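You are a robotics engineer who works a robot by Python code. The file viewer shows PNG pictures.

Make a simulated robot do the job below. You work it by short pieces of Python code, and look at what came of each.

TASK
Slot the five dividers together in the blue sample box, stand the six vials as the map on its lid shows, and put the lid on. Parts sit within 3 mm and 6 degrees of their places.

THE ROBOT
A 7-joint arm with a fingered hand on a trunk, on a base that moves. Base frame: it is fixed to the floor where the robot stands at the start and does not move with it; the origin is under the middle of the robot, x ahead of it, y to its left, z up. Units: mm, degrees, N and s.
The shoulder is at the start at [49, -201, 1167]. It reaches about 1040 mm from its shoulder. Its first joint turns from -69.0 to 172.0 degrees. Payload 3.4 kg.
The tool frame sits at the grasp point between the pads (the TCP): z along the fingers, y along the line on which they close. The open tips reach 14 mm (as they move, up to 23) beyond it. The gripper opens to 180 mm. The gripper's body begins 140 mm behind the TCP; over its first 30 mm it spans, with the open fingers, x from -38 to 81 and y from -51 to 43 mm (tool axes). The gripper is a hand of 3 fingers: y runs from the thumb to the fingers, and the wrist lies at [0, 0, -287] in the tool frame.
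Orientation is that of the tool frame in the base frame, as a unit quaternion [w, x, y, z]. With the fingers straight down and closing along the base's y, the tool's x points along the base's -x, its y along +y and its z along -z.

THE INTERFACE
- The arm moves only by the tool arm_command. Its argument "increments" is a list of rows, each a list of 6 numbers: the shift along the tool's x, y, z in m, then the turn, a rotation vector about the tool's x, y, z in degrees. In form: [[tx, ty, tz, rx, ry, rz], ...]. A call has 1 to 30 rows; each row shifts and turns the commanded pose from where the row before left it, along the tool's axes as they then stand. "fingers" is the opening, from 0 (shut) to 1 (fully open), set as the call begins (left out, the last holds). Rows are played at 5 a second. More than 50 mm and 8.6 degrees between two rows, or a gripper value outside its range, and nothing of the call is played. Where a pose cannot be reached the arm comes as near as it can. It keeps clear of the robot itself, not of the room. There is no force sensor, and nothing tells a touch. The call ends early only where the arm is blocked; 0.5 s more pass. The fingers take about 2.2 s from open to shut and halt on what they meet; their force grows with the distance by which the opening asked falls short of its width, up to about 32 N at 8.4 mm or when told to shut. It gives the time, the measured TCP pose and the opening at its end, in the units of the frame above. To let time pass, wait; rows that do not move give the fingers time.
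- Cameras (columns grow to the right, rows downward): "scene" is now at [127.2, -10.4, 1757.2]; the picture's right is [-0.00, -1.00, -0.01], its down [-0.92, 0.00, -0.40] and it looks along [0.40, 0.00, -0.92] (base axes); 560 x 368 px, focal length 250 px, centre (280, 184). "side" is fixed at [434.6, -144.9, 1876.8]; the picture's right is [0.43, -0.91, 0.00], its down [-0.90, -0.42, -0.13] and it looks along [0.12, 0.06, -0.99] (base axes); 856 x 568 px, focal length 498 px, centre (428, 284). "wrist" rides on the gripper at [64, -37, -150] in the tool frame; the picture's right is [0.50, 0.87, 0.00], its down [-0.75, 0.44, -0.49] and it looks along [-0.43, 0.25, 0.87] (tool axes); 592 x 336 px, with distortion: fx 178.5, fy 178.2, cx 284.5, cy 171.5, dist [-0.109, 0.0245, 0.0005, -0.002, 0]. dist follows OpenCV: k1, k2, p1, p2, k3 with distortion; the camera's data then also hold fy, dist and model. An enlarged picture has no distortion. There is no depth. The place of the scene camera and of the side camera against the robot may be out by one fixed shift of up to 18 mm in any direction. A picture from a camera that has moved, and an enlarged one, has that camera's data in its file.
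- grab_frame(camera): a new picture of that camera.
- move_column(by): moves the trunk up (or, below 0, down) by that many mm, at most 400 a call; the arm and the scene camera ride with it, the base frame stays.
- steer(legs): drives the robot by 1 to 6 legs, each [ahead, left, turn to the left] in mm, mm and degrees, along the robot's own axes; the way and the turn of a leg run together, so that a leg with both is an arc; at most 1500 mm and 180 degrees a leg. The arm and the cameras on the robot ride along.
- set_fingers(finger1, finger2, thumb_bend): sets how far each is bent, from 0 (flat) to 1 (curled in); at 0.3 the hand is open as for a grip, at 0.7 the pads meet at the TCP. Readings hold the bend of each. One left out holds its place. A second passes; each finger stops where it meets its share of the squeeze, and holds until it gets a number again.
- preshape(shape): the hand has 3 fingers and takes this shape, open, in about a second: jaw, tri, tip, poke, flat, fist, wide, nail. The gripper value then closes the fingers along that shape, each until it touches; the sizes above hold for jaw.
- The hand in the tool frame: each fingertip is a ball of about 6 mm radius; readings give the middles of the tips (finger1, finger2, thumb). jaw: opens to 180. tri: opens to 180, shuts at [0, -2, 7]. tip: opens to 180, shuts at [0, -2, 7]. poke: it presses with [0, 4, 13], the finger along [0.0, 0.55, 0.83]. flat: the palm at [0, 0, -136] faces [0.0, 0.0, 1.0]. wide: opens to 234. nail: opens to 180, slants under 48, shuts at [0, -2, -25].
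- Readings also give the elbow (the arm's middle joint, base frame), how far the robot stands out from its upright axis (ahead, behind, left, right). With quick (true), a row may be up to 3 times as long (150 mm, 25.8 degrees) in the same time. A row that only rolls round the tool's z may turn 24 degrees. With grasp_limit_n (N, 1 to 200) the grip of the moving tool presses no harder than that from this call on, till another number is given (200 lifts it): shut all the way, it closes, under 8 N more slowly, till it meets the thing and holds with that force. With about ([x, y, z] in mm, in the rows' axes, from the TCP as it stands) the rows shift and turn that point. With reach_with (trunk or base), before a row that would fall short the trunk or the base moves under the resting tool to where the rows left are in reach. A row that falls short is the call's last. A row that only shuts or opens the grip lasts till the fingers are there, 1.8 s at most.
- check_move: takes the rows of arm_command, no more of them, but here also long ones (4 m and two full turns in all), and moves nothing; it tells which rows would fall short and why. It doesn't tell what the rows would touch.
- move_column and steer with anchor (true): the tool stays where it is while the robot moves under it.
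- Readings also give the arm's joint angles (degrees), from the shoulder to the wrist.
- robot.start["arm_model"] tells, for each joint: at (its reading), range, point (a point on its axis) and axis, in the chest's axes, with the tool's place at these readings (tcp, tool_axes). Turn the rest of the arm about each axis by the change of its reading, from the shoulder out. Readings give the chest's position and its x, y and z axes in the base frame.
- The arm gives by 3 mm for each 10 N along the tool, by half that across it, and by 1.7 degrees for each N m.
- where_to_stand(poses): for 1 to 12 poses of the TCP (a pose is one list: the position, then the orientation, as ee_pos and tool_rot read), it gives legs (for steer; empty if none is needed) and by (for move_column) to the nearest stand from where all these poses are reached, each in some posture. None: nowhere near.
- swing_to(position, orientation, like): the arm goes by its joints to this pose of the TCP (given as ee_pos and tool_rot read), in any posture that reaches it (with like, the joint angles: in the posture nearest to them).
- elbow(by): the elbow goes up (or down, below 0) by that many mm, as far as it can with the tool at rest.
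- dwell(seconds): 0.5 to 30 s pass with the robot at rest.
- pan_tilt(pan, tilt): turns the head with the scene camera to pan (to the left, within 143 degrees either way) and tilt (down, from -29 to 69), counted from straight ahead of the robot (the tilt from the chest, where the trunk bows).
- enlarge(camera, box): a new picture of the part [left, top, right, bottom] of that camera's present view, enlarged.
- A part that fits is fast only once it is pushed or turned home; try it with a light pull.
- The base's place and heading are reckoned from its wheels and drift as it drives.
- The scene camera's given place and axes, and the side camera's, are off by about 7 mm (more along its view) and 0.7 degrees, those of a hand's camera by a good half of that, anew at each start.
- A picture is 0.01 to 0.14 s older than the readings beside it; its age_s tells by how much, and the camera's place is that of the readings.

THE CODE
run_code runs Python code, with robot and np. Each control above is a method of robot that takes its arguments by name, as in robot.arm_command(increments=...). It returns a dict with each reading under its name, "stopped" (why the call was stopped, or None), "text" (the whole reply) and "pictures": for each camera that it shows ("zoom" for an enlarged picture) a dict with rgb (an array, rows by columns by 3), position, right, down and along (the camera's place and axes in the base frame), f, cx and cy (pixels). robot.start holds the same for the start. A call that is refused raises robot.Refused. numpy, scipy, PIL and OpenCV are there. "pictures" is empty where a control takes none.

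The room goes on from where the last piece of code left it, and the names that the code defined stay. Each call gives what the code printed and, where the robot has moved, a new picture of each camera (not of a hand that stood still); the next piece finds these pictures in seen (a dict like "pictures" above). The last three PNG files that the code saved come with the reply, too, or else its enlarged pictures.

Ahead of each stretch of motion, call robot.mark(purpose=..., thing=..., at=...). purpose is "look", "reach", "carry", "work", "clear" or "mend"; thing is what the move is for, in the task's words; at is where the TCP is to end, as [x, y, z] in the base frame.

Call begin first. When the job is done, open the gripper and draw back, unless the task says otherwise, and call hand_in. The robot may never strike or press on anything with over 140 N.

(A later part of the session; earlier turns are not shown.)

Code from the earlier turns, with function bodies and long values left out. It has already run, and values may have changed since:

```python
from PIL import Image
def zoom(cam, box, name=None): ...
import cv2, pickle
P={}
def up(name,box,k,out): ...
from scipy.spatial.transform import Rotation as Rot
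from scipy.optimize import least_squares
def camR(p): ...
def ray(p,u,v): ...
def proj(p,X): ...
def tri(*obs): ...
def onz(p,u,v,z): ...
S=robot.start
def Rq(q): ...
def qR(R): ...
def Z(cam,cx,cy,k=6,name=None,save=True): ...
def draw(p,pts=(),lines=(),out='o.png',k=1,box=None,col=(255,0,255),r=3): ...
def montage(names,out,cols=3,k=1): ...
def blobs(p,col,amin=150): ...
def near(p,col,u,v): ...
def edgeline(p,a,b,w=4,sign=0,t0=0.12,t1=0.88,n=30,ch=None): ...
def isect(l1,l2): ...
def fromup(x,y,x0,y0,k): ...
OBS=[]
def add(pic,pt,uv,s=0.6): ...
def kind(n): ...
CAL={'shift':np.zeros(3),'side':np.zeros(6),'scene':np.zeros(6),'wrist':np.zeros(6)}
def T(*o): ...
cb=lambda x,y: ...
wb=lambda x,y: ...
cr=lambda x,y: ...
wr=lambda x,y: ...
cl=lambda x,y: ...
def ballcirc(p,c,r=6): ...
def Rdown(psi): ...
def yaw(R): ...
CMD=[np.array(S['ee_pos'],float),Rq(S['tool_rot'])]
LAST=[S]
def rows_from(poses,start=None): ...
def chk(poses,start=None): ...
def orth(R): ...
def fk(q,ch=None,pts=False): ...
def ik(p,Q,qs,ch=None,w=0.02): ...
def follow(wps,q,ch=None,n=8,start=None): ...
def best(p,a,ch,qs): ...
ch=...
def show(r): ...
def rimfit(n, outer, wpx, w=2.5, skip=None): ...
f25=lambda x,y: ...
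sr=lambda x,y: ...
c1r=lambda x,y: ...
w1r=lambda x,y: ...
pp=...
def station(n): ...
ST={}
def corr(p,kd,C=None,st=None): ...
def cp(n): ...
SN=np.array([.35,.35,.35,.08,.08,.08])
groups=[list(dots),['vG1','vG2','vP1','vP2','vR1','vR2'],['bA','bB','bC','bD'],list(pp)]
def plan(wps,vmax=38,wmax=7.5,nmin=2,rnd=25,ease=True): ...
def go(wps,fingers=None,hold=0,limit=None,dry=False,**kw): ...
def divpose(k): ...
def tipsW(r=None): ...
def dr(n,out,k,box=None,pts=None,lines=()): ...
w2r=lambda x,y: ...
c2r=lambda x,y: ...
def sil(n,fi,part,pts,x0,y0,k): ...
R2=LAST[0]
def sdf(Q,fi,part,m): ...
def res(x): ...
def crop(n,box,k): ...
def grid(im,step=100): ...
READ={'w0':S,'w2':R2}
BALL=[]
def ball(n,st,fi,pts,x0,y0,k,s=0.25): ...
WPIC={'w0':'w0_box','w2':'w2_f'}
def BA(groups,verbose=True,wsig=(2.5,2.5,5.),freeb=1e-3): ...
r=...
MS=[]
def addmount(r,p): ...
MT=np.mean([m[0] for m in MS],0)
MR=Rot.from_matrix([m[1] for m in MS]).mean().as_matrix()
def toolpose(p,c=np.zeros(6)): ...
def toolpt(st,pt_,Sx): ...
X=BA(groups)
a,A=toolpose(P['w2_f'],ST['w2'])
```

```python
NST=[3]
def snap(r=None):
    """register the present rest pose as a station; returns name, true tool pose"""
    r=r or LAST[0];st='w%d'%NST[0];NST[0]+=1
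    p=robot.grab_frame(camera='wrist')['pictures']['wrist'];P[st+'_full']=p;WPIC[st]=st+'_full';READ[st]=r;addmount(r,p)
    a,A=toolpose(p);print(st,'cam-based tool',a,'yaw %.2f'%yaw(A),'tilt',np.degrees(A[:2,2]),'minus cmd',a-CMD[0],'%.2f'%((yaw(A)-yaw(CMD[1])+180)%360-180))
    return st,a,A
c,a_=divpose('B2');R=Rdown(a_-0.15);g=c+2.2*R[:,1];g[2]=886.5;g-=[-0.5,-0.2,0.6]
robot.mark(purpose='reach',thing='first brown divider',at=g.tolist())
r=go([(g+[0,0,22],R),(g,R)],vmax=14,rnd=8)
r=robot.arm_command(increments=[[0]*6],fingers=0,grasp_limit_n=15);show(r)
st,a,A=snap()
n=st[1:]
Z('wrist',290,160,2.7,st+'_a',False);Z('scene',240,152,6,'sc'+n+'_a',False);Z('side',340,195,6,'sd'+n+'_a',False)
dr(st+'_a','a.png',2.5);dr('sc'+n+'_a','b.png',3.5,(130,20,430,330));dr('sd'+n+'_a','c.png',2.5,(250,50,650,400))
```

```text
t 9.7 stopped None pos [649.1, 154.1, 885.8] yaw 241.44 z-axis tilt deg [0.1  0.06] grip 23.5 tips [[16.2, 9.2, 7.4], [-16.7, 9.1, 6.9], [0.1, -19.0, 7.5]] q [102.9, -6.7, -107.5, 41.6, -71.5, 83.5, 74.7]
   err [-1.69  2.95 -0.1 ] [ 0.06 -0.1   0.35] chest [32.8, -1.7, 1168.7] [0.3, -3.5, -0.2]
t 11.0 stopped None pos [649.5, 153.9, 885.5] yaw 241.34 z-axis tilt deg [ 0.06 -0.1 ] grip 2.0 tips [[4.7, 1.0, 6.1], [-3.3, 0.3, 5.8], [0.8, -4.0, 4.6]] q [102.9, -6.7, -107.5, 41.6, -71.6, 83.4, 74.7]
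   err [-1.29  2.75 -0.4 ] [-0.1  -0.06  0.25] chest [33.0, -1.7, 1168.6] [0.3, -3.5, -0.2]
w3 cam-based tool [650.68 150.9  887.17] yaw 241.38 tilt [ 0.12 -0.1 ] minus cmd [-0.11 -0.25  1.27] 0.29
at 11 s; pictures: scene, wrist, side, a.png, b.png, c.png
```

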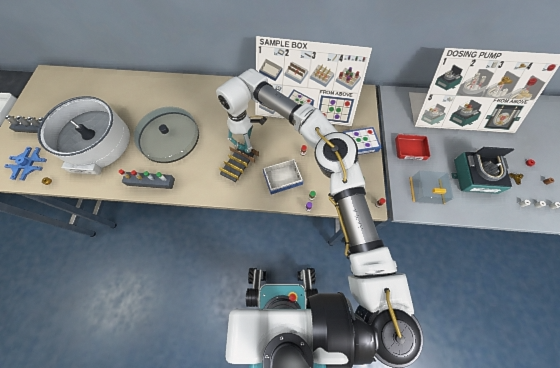

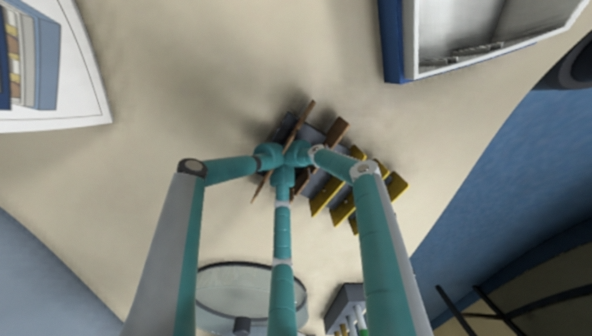

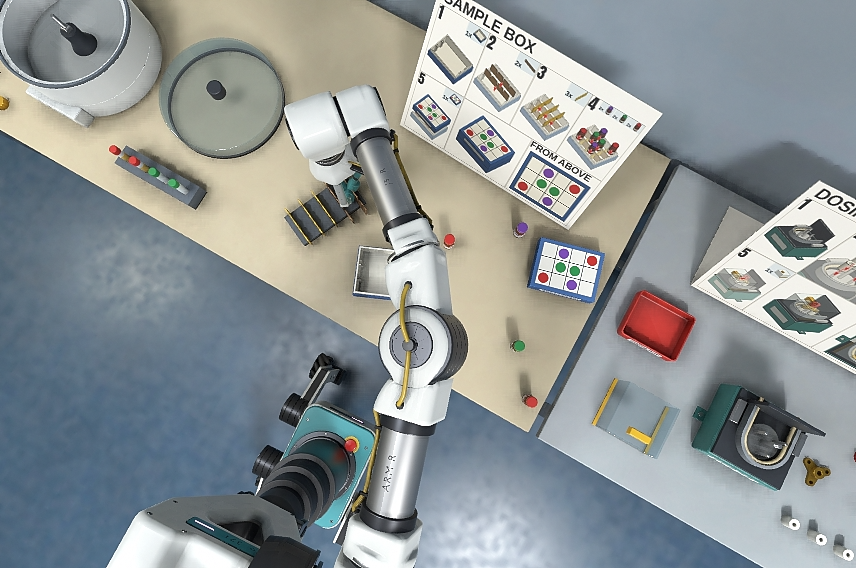

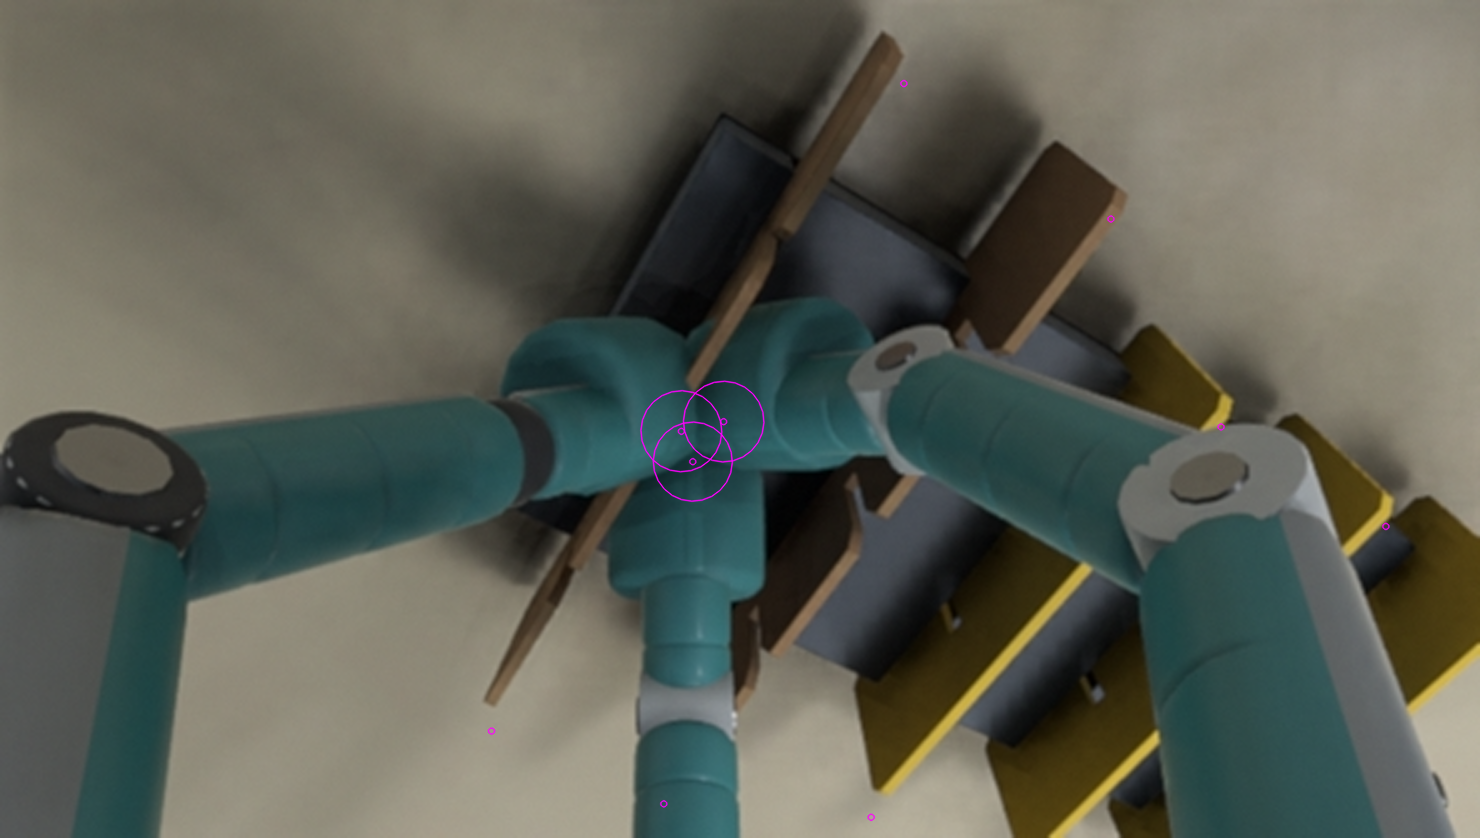

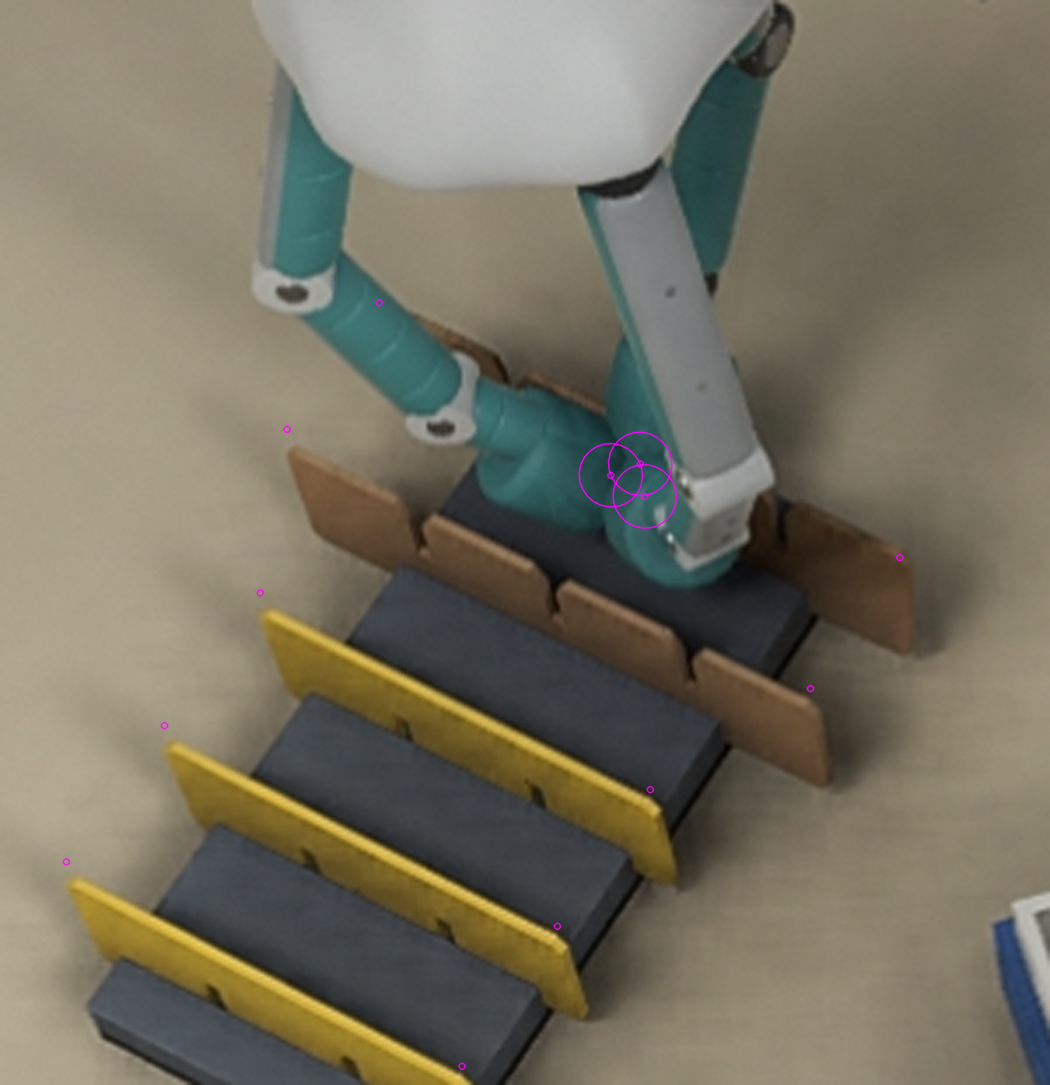

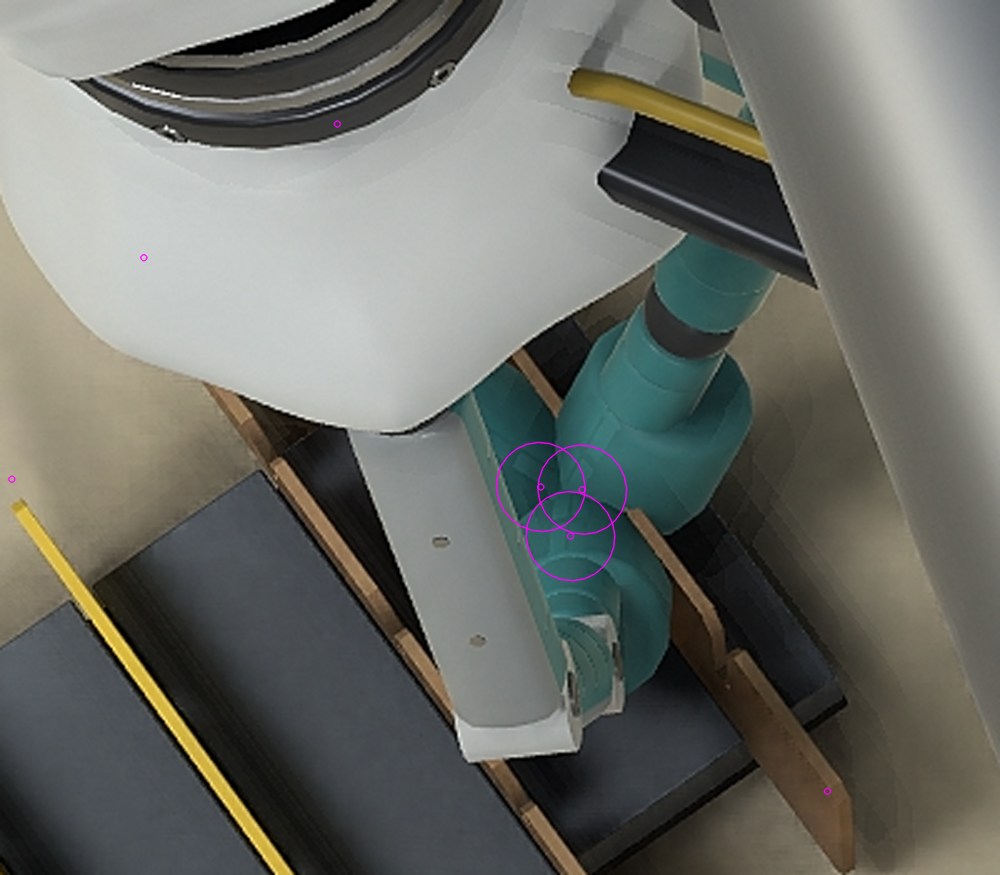

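```python
print(LAST[0]['text'])
Z('wrist',283,160,6,'w3_f',False)
up('w3_f',(80,0,520,336),3.2,'a.png');up('sd3_a',(400,150,620,420),5,'b.png');up('sc3_a',(220,80,410,230),7,'c.png')
```

```text
time: 11.0
ee_pos: [649.5, 153.9, 885.5]
tool_rot: [0.0, -0.51, 0.86, -0.001]
grip_width: 2.0
shape: jaw
bend: [0.71, 0.71, 0.73]
fingertips: [[4.7, 1.0, 6.1], [-3.3, 0.3, 5.8], [0.8, -4.0, 4.6]]
joint angles: [102.9, -6.7, -107.5, 41.6, -71.6, 83.4, 74.7]
elbow: [424.4, -125.6, 1206.2]
joints allow a turn about the tool's z of: [100.0, -240.0]
trunk travel left (down, up): [-275.0, 267.0]
robot x, y, heading: [0.3, -3.5, -0.2]
stands out: [749.0, 255.0, 237.0, 268.0]
chest position: [33.0, -1.7, 1168.6]
chest axes: [[0.9949, 0.0001, -0.1007], [0.0, 1.0, 0.0012], [0.1007, -0.0012, 0.9949]]
head pan, tilt: [-0.1, 66.4]
at 11 s; pictures: a.png, b.png, c.png
```

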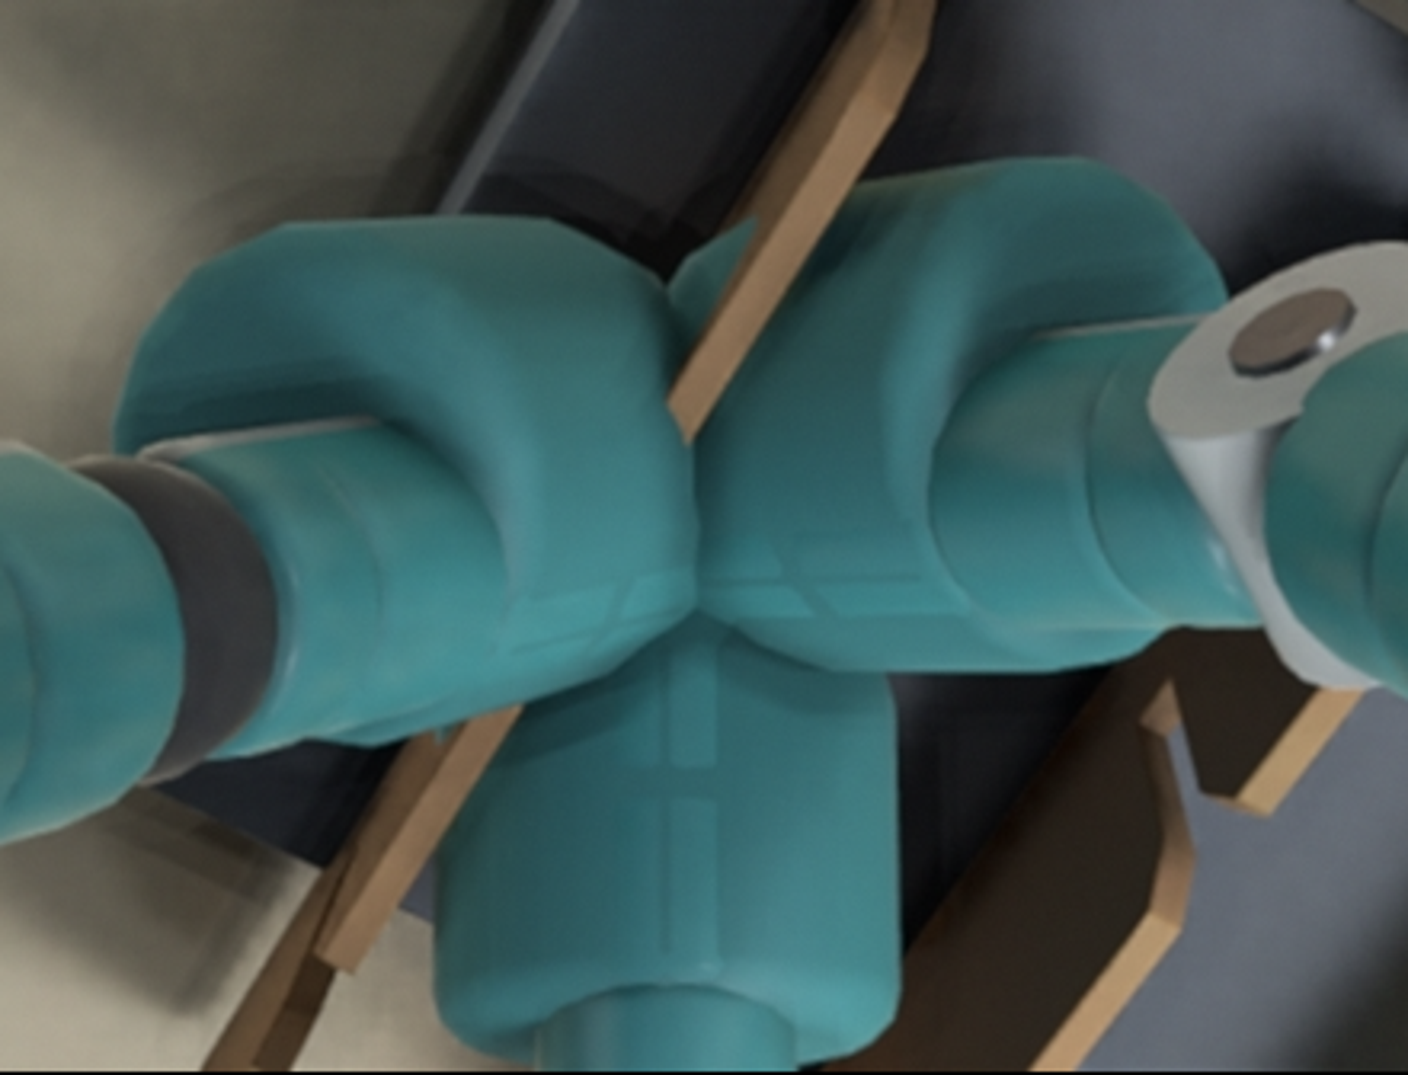

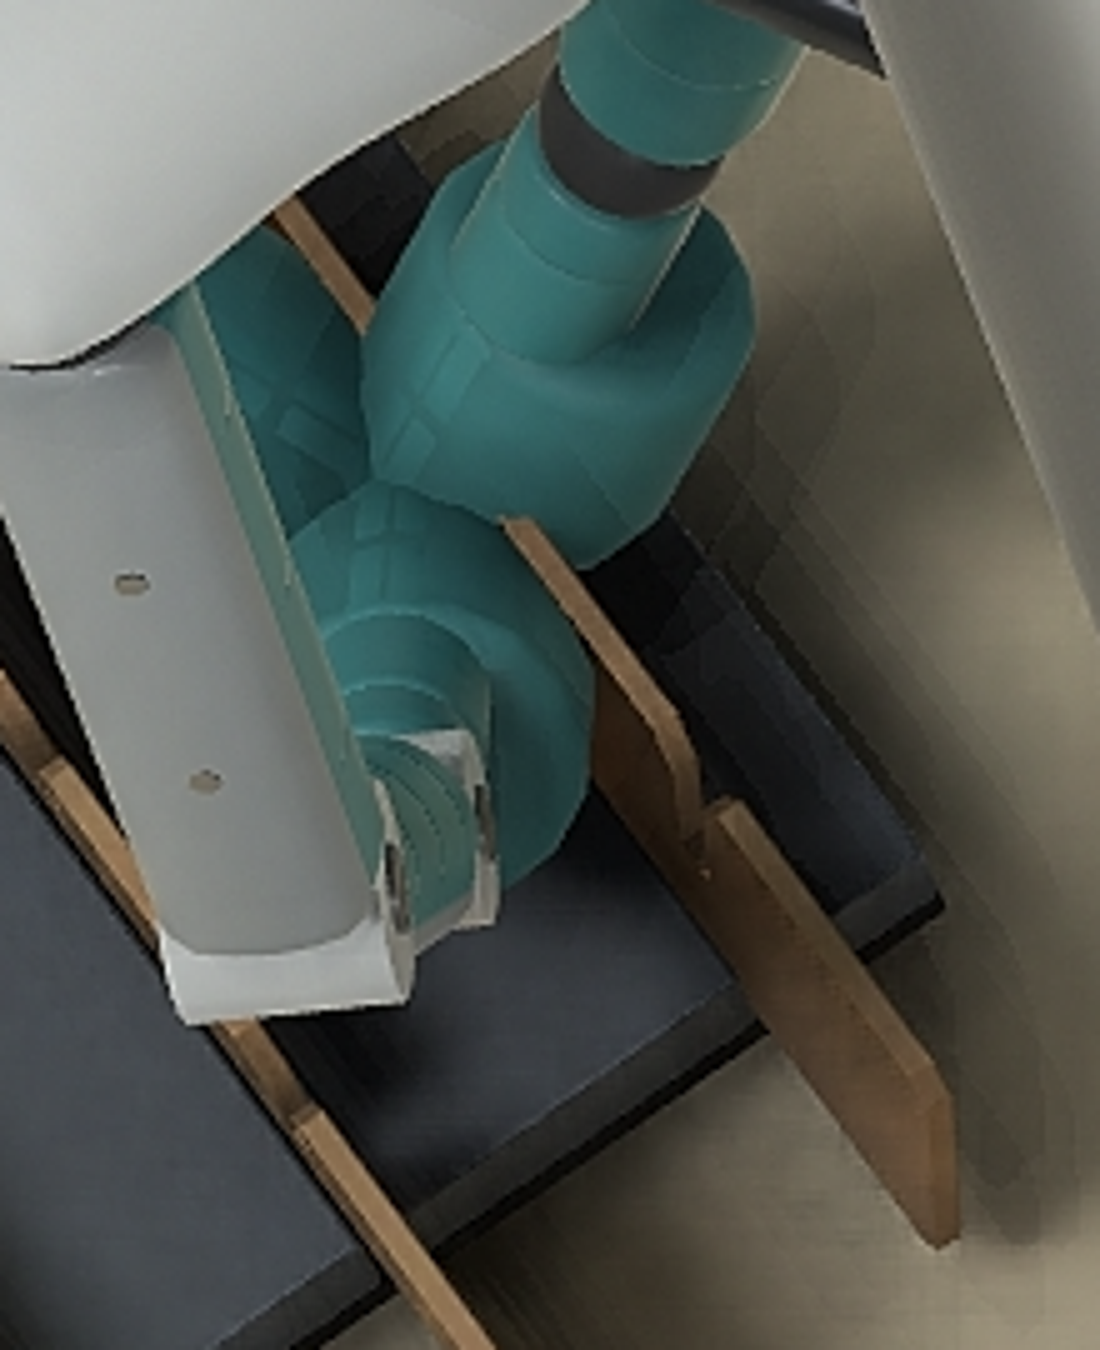

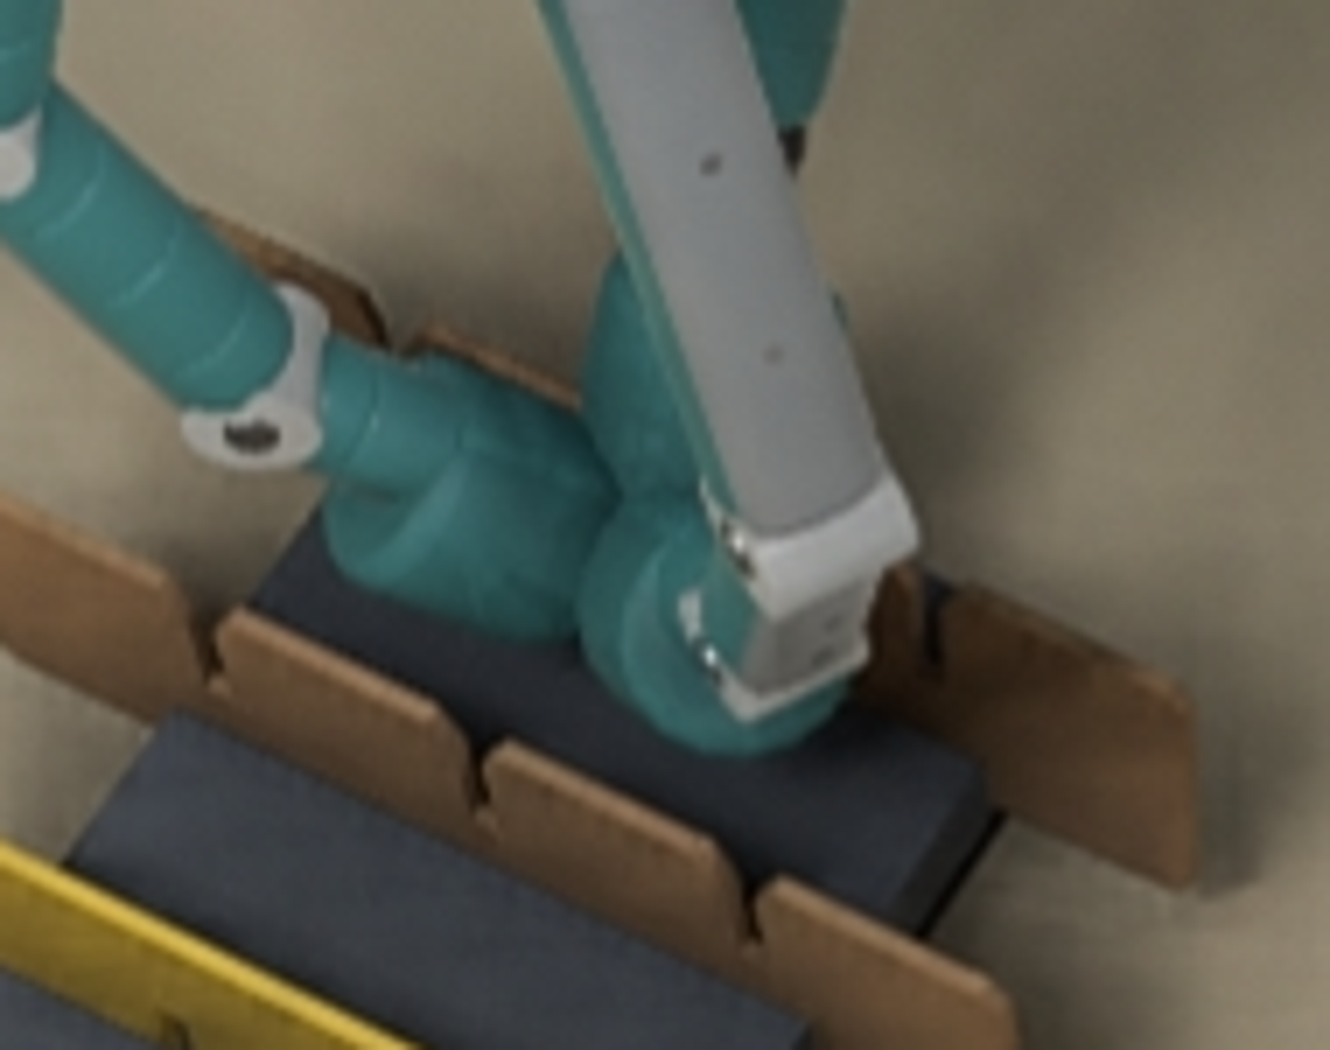

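```python
s3=lambda x,y:('sd3_a',fromup(x,y,400,150,5));c3=lambda x,y:('sc3_a',fromup(x,y,220,80,7));w3=lambda x,y:('w3_a',fromup(x,y,0,0,2.5));w3f=lambda x,y:('w3_f',fromup(x,y,80,0,3.2))
a,A=toolpose(P['w3_full'])
def TT(name,*o):
    X_,r=T(*o);print(name,X_,r,'tool',A.T@(X_-a))
TT('near top',s3(927,1080),c3(1176,688),w3(897,54))
TT('near bottom',s3(940,1243),c3(1185,885),w3(886,37))
TT('slot corner outer',s3(727,806),c3(957,590),w3(786,232))
TT('slot corner inner',s3(668,715),w3f(872,115))
TT('cross thumb',s3(418,412),w3f(617,605))
TT('cross f1',s3(377,522),w3f(805,582))
TT('cross f2',s3(275,390),w3f(667,780))
TT('B1 slot outer corner',c3(777,885),w3(1005,350))
TT('B1 near top',c3(995,990),w3(1120,197))
a2,A2=toolpose(P['w2_f']);
for nm,o in [('thumb',[('w2_f',fromup(158,380,190,70,6)),('sd2_f',fromup(160,168,470,140,6))]),('f1',[('w2_f',fromup(400,343,310,70,6)),('sd2_f',fromup(204,195,430,215,6))]),('f2',[('w2_f',f25(724,640)),('sc2_rack',fromup(263,265,245,80,9))])]:
    X_,r=T(*o);print(nm,A2.T@(X_-a2),r)
# rectify B1's face to see the slot's shape
def rect(n,o,ex,ey,xr,yr,k=10):
    xs=np.arange(xr[0],xr[1],1/k);ys=np.arange(yr[1],yr[0],-1/k);G=o+xs[None,:,None]*np.array(ex)+ys[:,None,None]*np.array(ey)
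    uv=proj(cp(n),G.reshape(-1,3)).reshape(len(ys),len(xs),2).astype(np.float32)
    return cv2.remap(P[n]['rgb'],uv[...,0],uv[...,1],cv2.INTER_CUBIC)
c,al=divpose('B1');e=Rdown(al)[:,0];nrm=Rdown(al)[:,1]
i1=rect('sc3_a',c+1.2*nrm,e,[0,0,1],(-65,65),(-36,6));i2=rect('w3_a',c-1.2*nrm,e,[0,0,1],(-65,65),(-36,6))
c,al=divpose('Y2');i3=rect('sc3_a',c+1.2*nrm,e,[0,0,1],(-65,65),(-36,6))
Image.fromarray(np.vstack([i1,i2,i3])).save('a.png')
```

```text
near top [627.8   98.43 889.61] [0.5, 1.1, 1.5] tool [57.02 -5.06 -2.41]
near bottom [624.36 100.08 858.07] [0.3, 0.9, 1.1] tool [57.21 -1.16 29.12]
slot corner outer [639.62 120.06 887.17] [0.1, 0.8, 0.8] tool [32.37 -5.06  0.02]
slot corner inner [643.28 125.96 888.57] [0.2, 0.2] tool [25.44 -5.45 -1.38]
cross thumb [654.55 150.26 889.41] [0.6, 0.6] tool [-1.29 -3.71 -2.23]
cross f1 [645.93 148.58 890.71] [1.0, 1.0] tool [ 4.31  3.05 -3.55]
cross f2 [651.97 159.98 888.83] [0.5, 0.5] tool [-8.59  3.21 -1.67]
B1 slot outer corner [608.34 135.75 886.26] [0.6, 0.6] tool [33.58 29.9   0.84]
B1 near top [597.05 114.58 886.78] [0.8, 0.8] tool [57.57 29.67  0.33]
thumb [  0.21 -15.16  -5.16] [0.1, 0.1]
f1 [15.51  8.7  -4.97] [0.1, 0.1]
f2 [-15.98   9.09  -4.65] [0.1, 0.1]
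at 11 s; pictures: a.png
```

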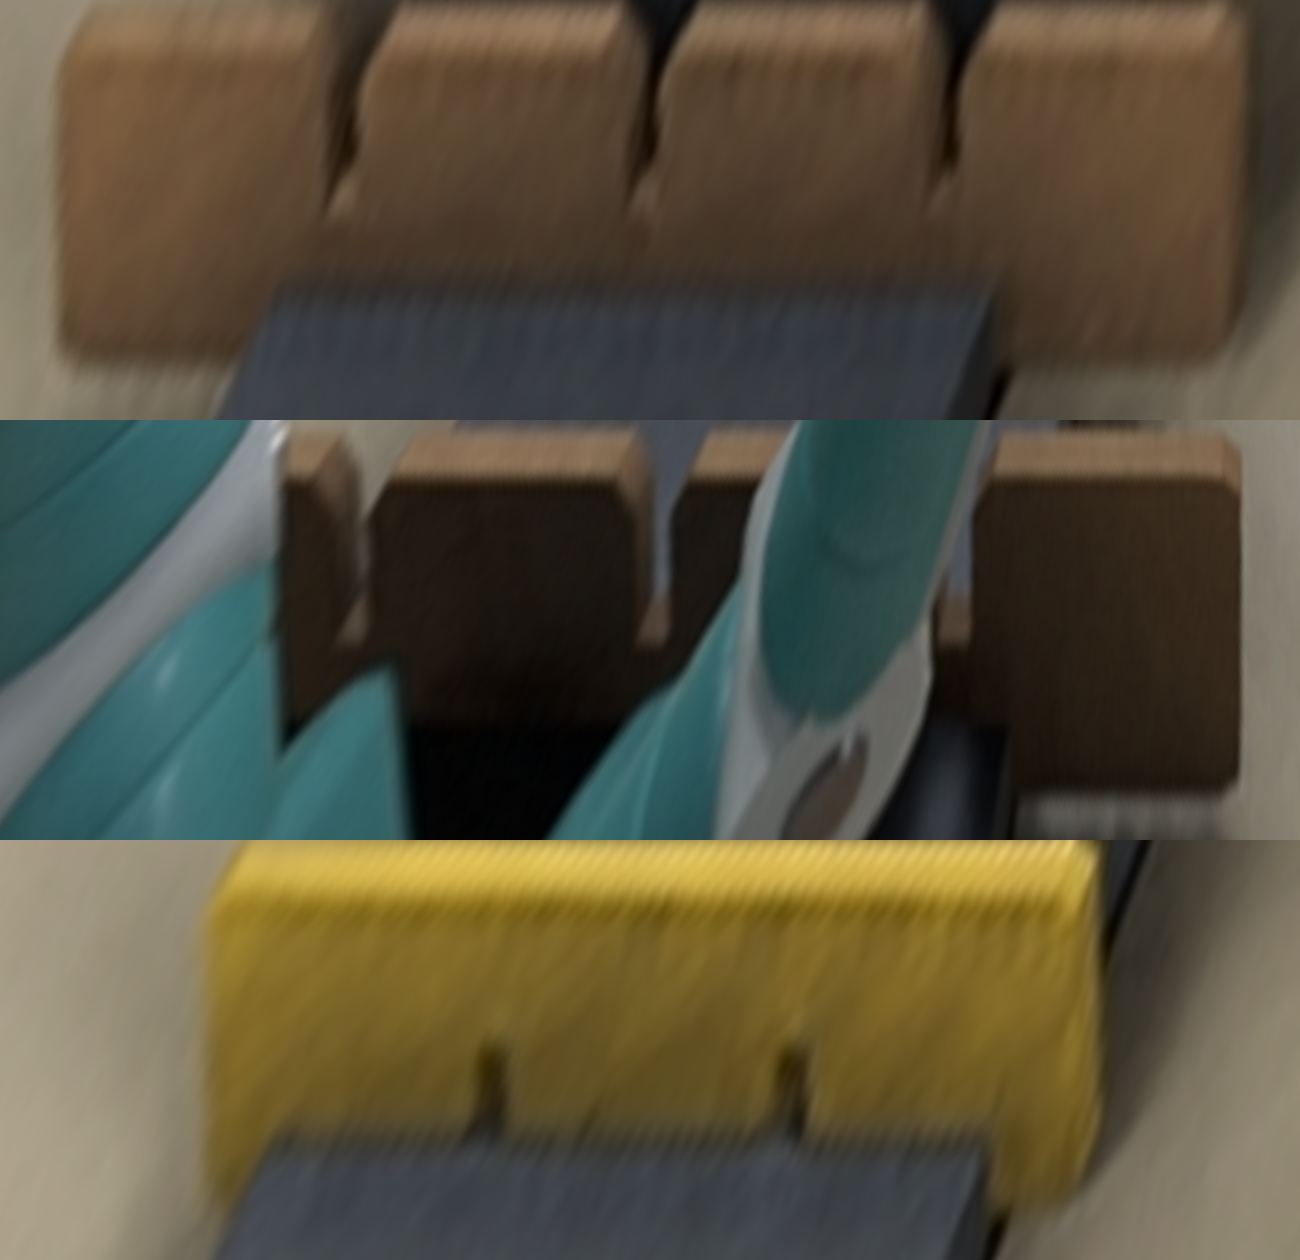

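```python
g=CMD[0].copy();R=CMD[1].copy()
robot.mark(purpose='mend',thing='first brown divider',at=(g+14.5*R[:,0]).tolist())
r=robot.arm_command(increments=[[0]*6]*2,fingers=20/180);show(r)
r=go([(g+14.5*R[:,0]+[0,0,-0.8]+0.5*R[:,1],R)],vmax=8)
st,a,A=snap();n=st[1:];dv=[X[k] for k in pp]
def tipsW(r=None):
    r=r or LAST[0];a,A=toolpose(P[WPIC['w%d'%(NST[0]-1)]]);return a+np.array(r['fingertips'])@A.T
Z('wrist',290,160,2.7,st+'_a',False);Z('scene',240,152,6,'sc'+n+'_a',False);Z('side',340,195,6,'sd'+n+'_a',False)
dr(st+'_a','a.png',2.5);dr('sc'+n+'_a','b.png',3.5,(130,20,430,330));dr('sd'+n+'_a','c.png',2.5,(250,50,650,400))
```

```text
t 12.7 stopped None pos [648.7, 154.4, 886.3] yaw 241.44 z-axis tilt deg [ 0.06 -0.1 ] grip 21.5 tips [[14.2, 8.0, 7.6], [-13.7, 7.7, 7.2], [-0.4, -18.3, 7.3]] q [103.0, -6.7, -107.5, 41.6, -71.5, 83.5, 74.7]
   err [-2.09  3.25  0.4 ] [-0.1  -0.06  0.35] chest [32.4, -1.4, 1168.7] [0.3, -3.5, -0.2]
t 13.8 stopped None pos [643.2, 139.3, 886.1] yaw 241.44 z-axis tilt deg [ 0.31 -0.08] grip 19.4 tips [[14.2, 8.0, 7.6], [-13.7, 7.7, 7.2], [-1.1, -17.1, 7.6]] q [103.6, -3.6, -107.4, 46.9, -72.1, 82.4, 76.8]
   err [-0.14  0.61  1.  ] [-0.08 -0.31  0.35] chest [32.7, -1.4, 1168.7] [0.3, -3.5, -0.2]
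w4 cam-based tool [643.31 139.66 886.04] yaw 241.41 tilt [0.23 0.04] minus cmd [-0.03  0.96  0.94] 0.32
at 14 s; pictures: scene, wrist, side, a.png, b.png, c.png
```

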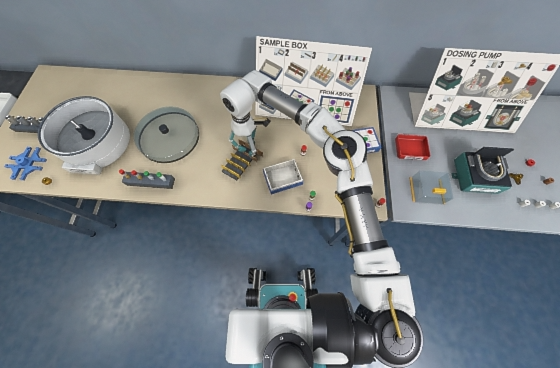

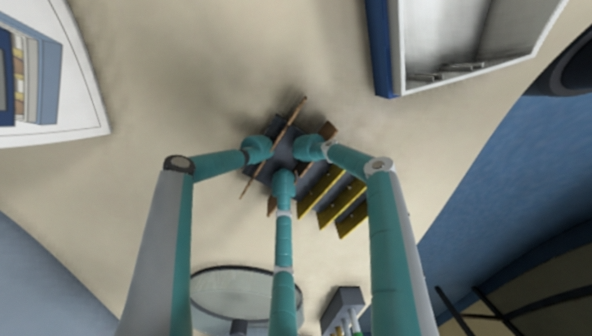

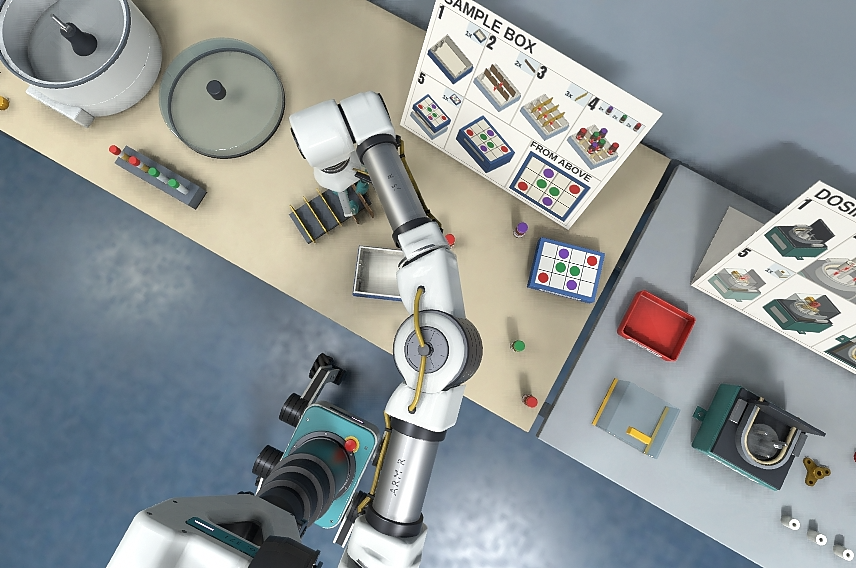

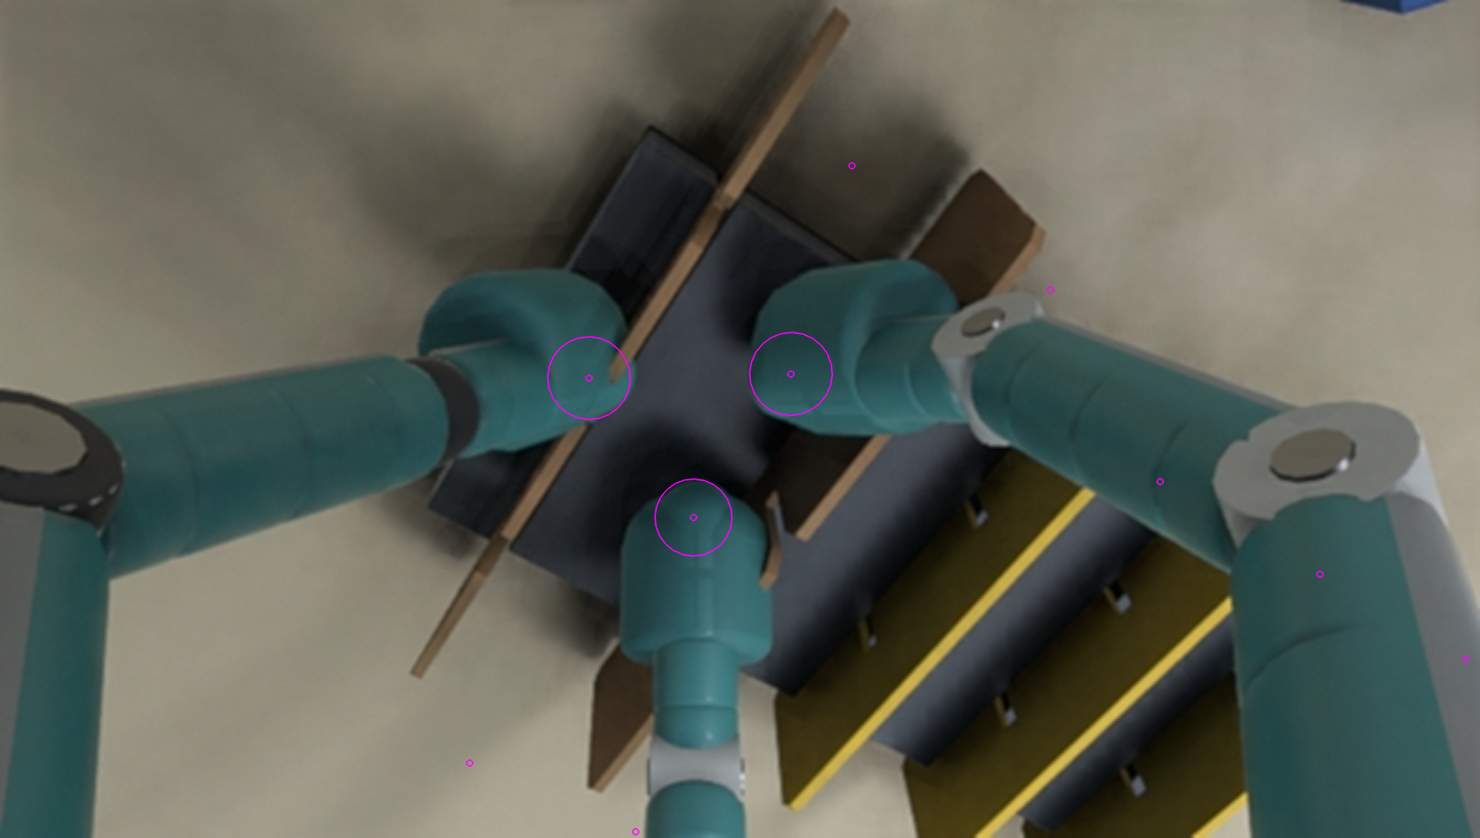

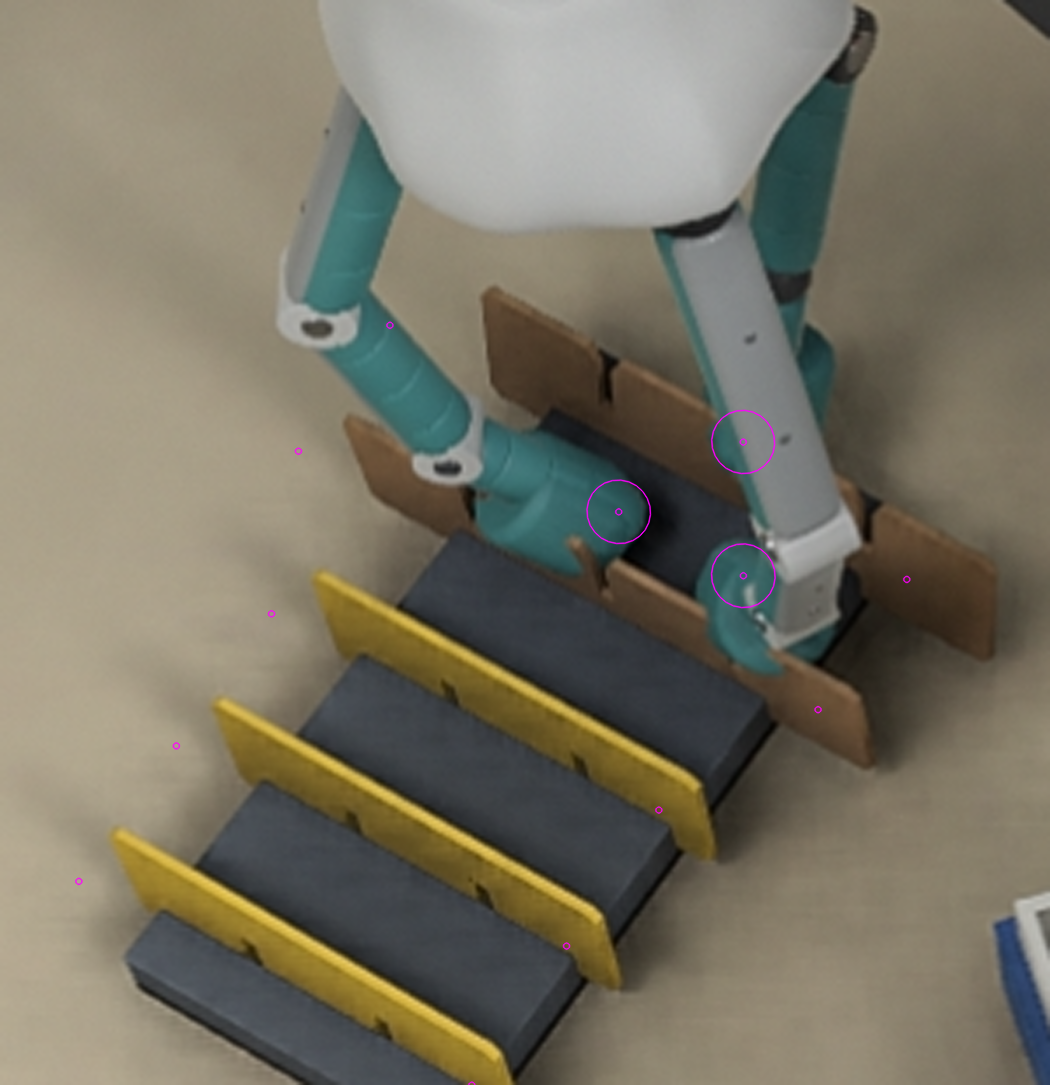

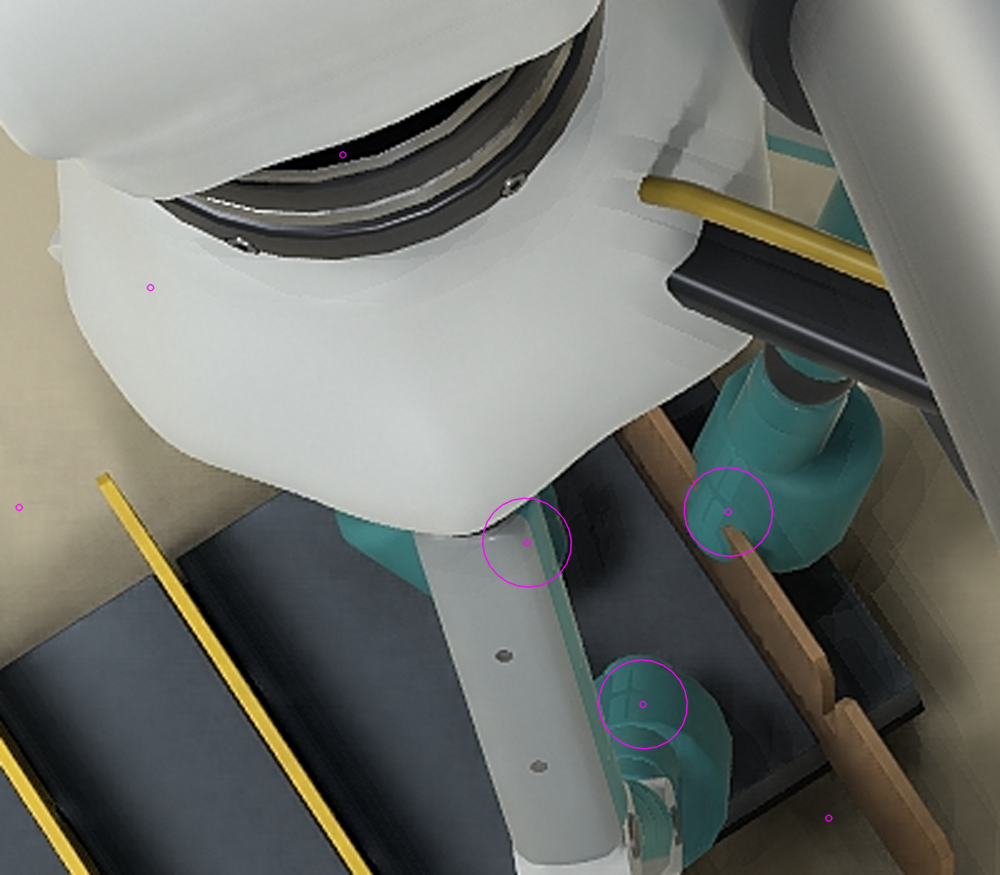

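```python
Z('wrist',265,152,6,'w4_f',False)
r=robot.dwell(seconds=2.0);show(r)
st,a,A=snap();n=st[1:]
Z('wrist',265,152,6,st+'_f',False);Z('side',350,195,6,'sd'+n+'_a',False);Z('scene',244,152,6,'sc'+n+'_a',False)
dr('w4_f','a.png',3.2,(100,20,500,336),pts=[]);dr(st+'_f','b.png',3.2,(100,20,500,336),pts=[]);dr('sd'+n+'_a','c.png',4,(380,150,640,450),pts=[])
```

```text
t 15.8 stopped None pos [642.6, 139.1, 885.7] yaw 241.34 z-axis tilt deg [0. 0.] grip 19.5 tips [[14.2, 8.0, 7.6], [-13.7, 7.7, 7.2], [0.1, -15.5, 8.6]] q [103.6, -3.6, -107.4, 47.1, -72.0, 82.6, 76.9]
   err [-0.74  0.41  0.6 ] [0.   0.   0.25] chest [32.7, -2.0, 1168.7] [0.3, -3.5, -0.2]
w5 cam-based tool [641.7  138.08 886.4 ] yaw 241.36 tilt [0.12 0.01] minus cmd [-1.64 -0.62  1.3 ] 0.28
at 16 s; pictures: scene, wrist, side, a.png, b.png, c.png
```

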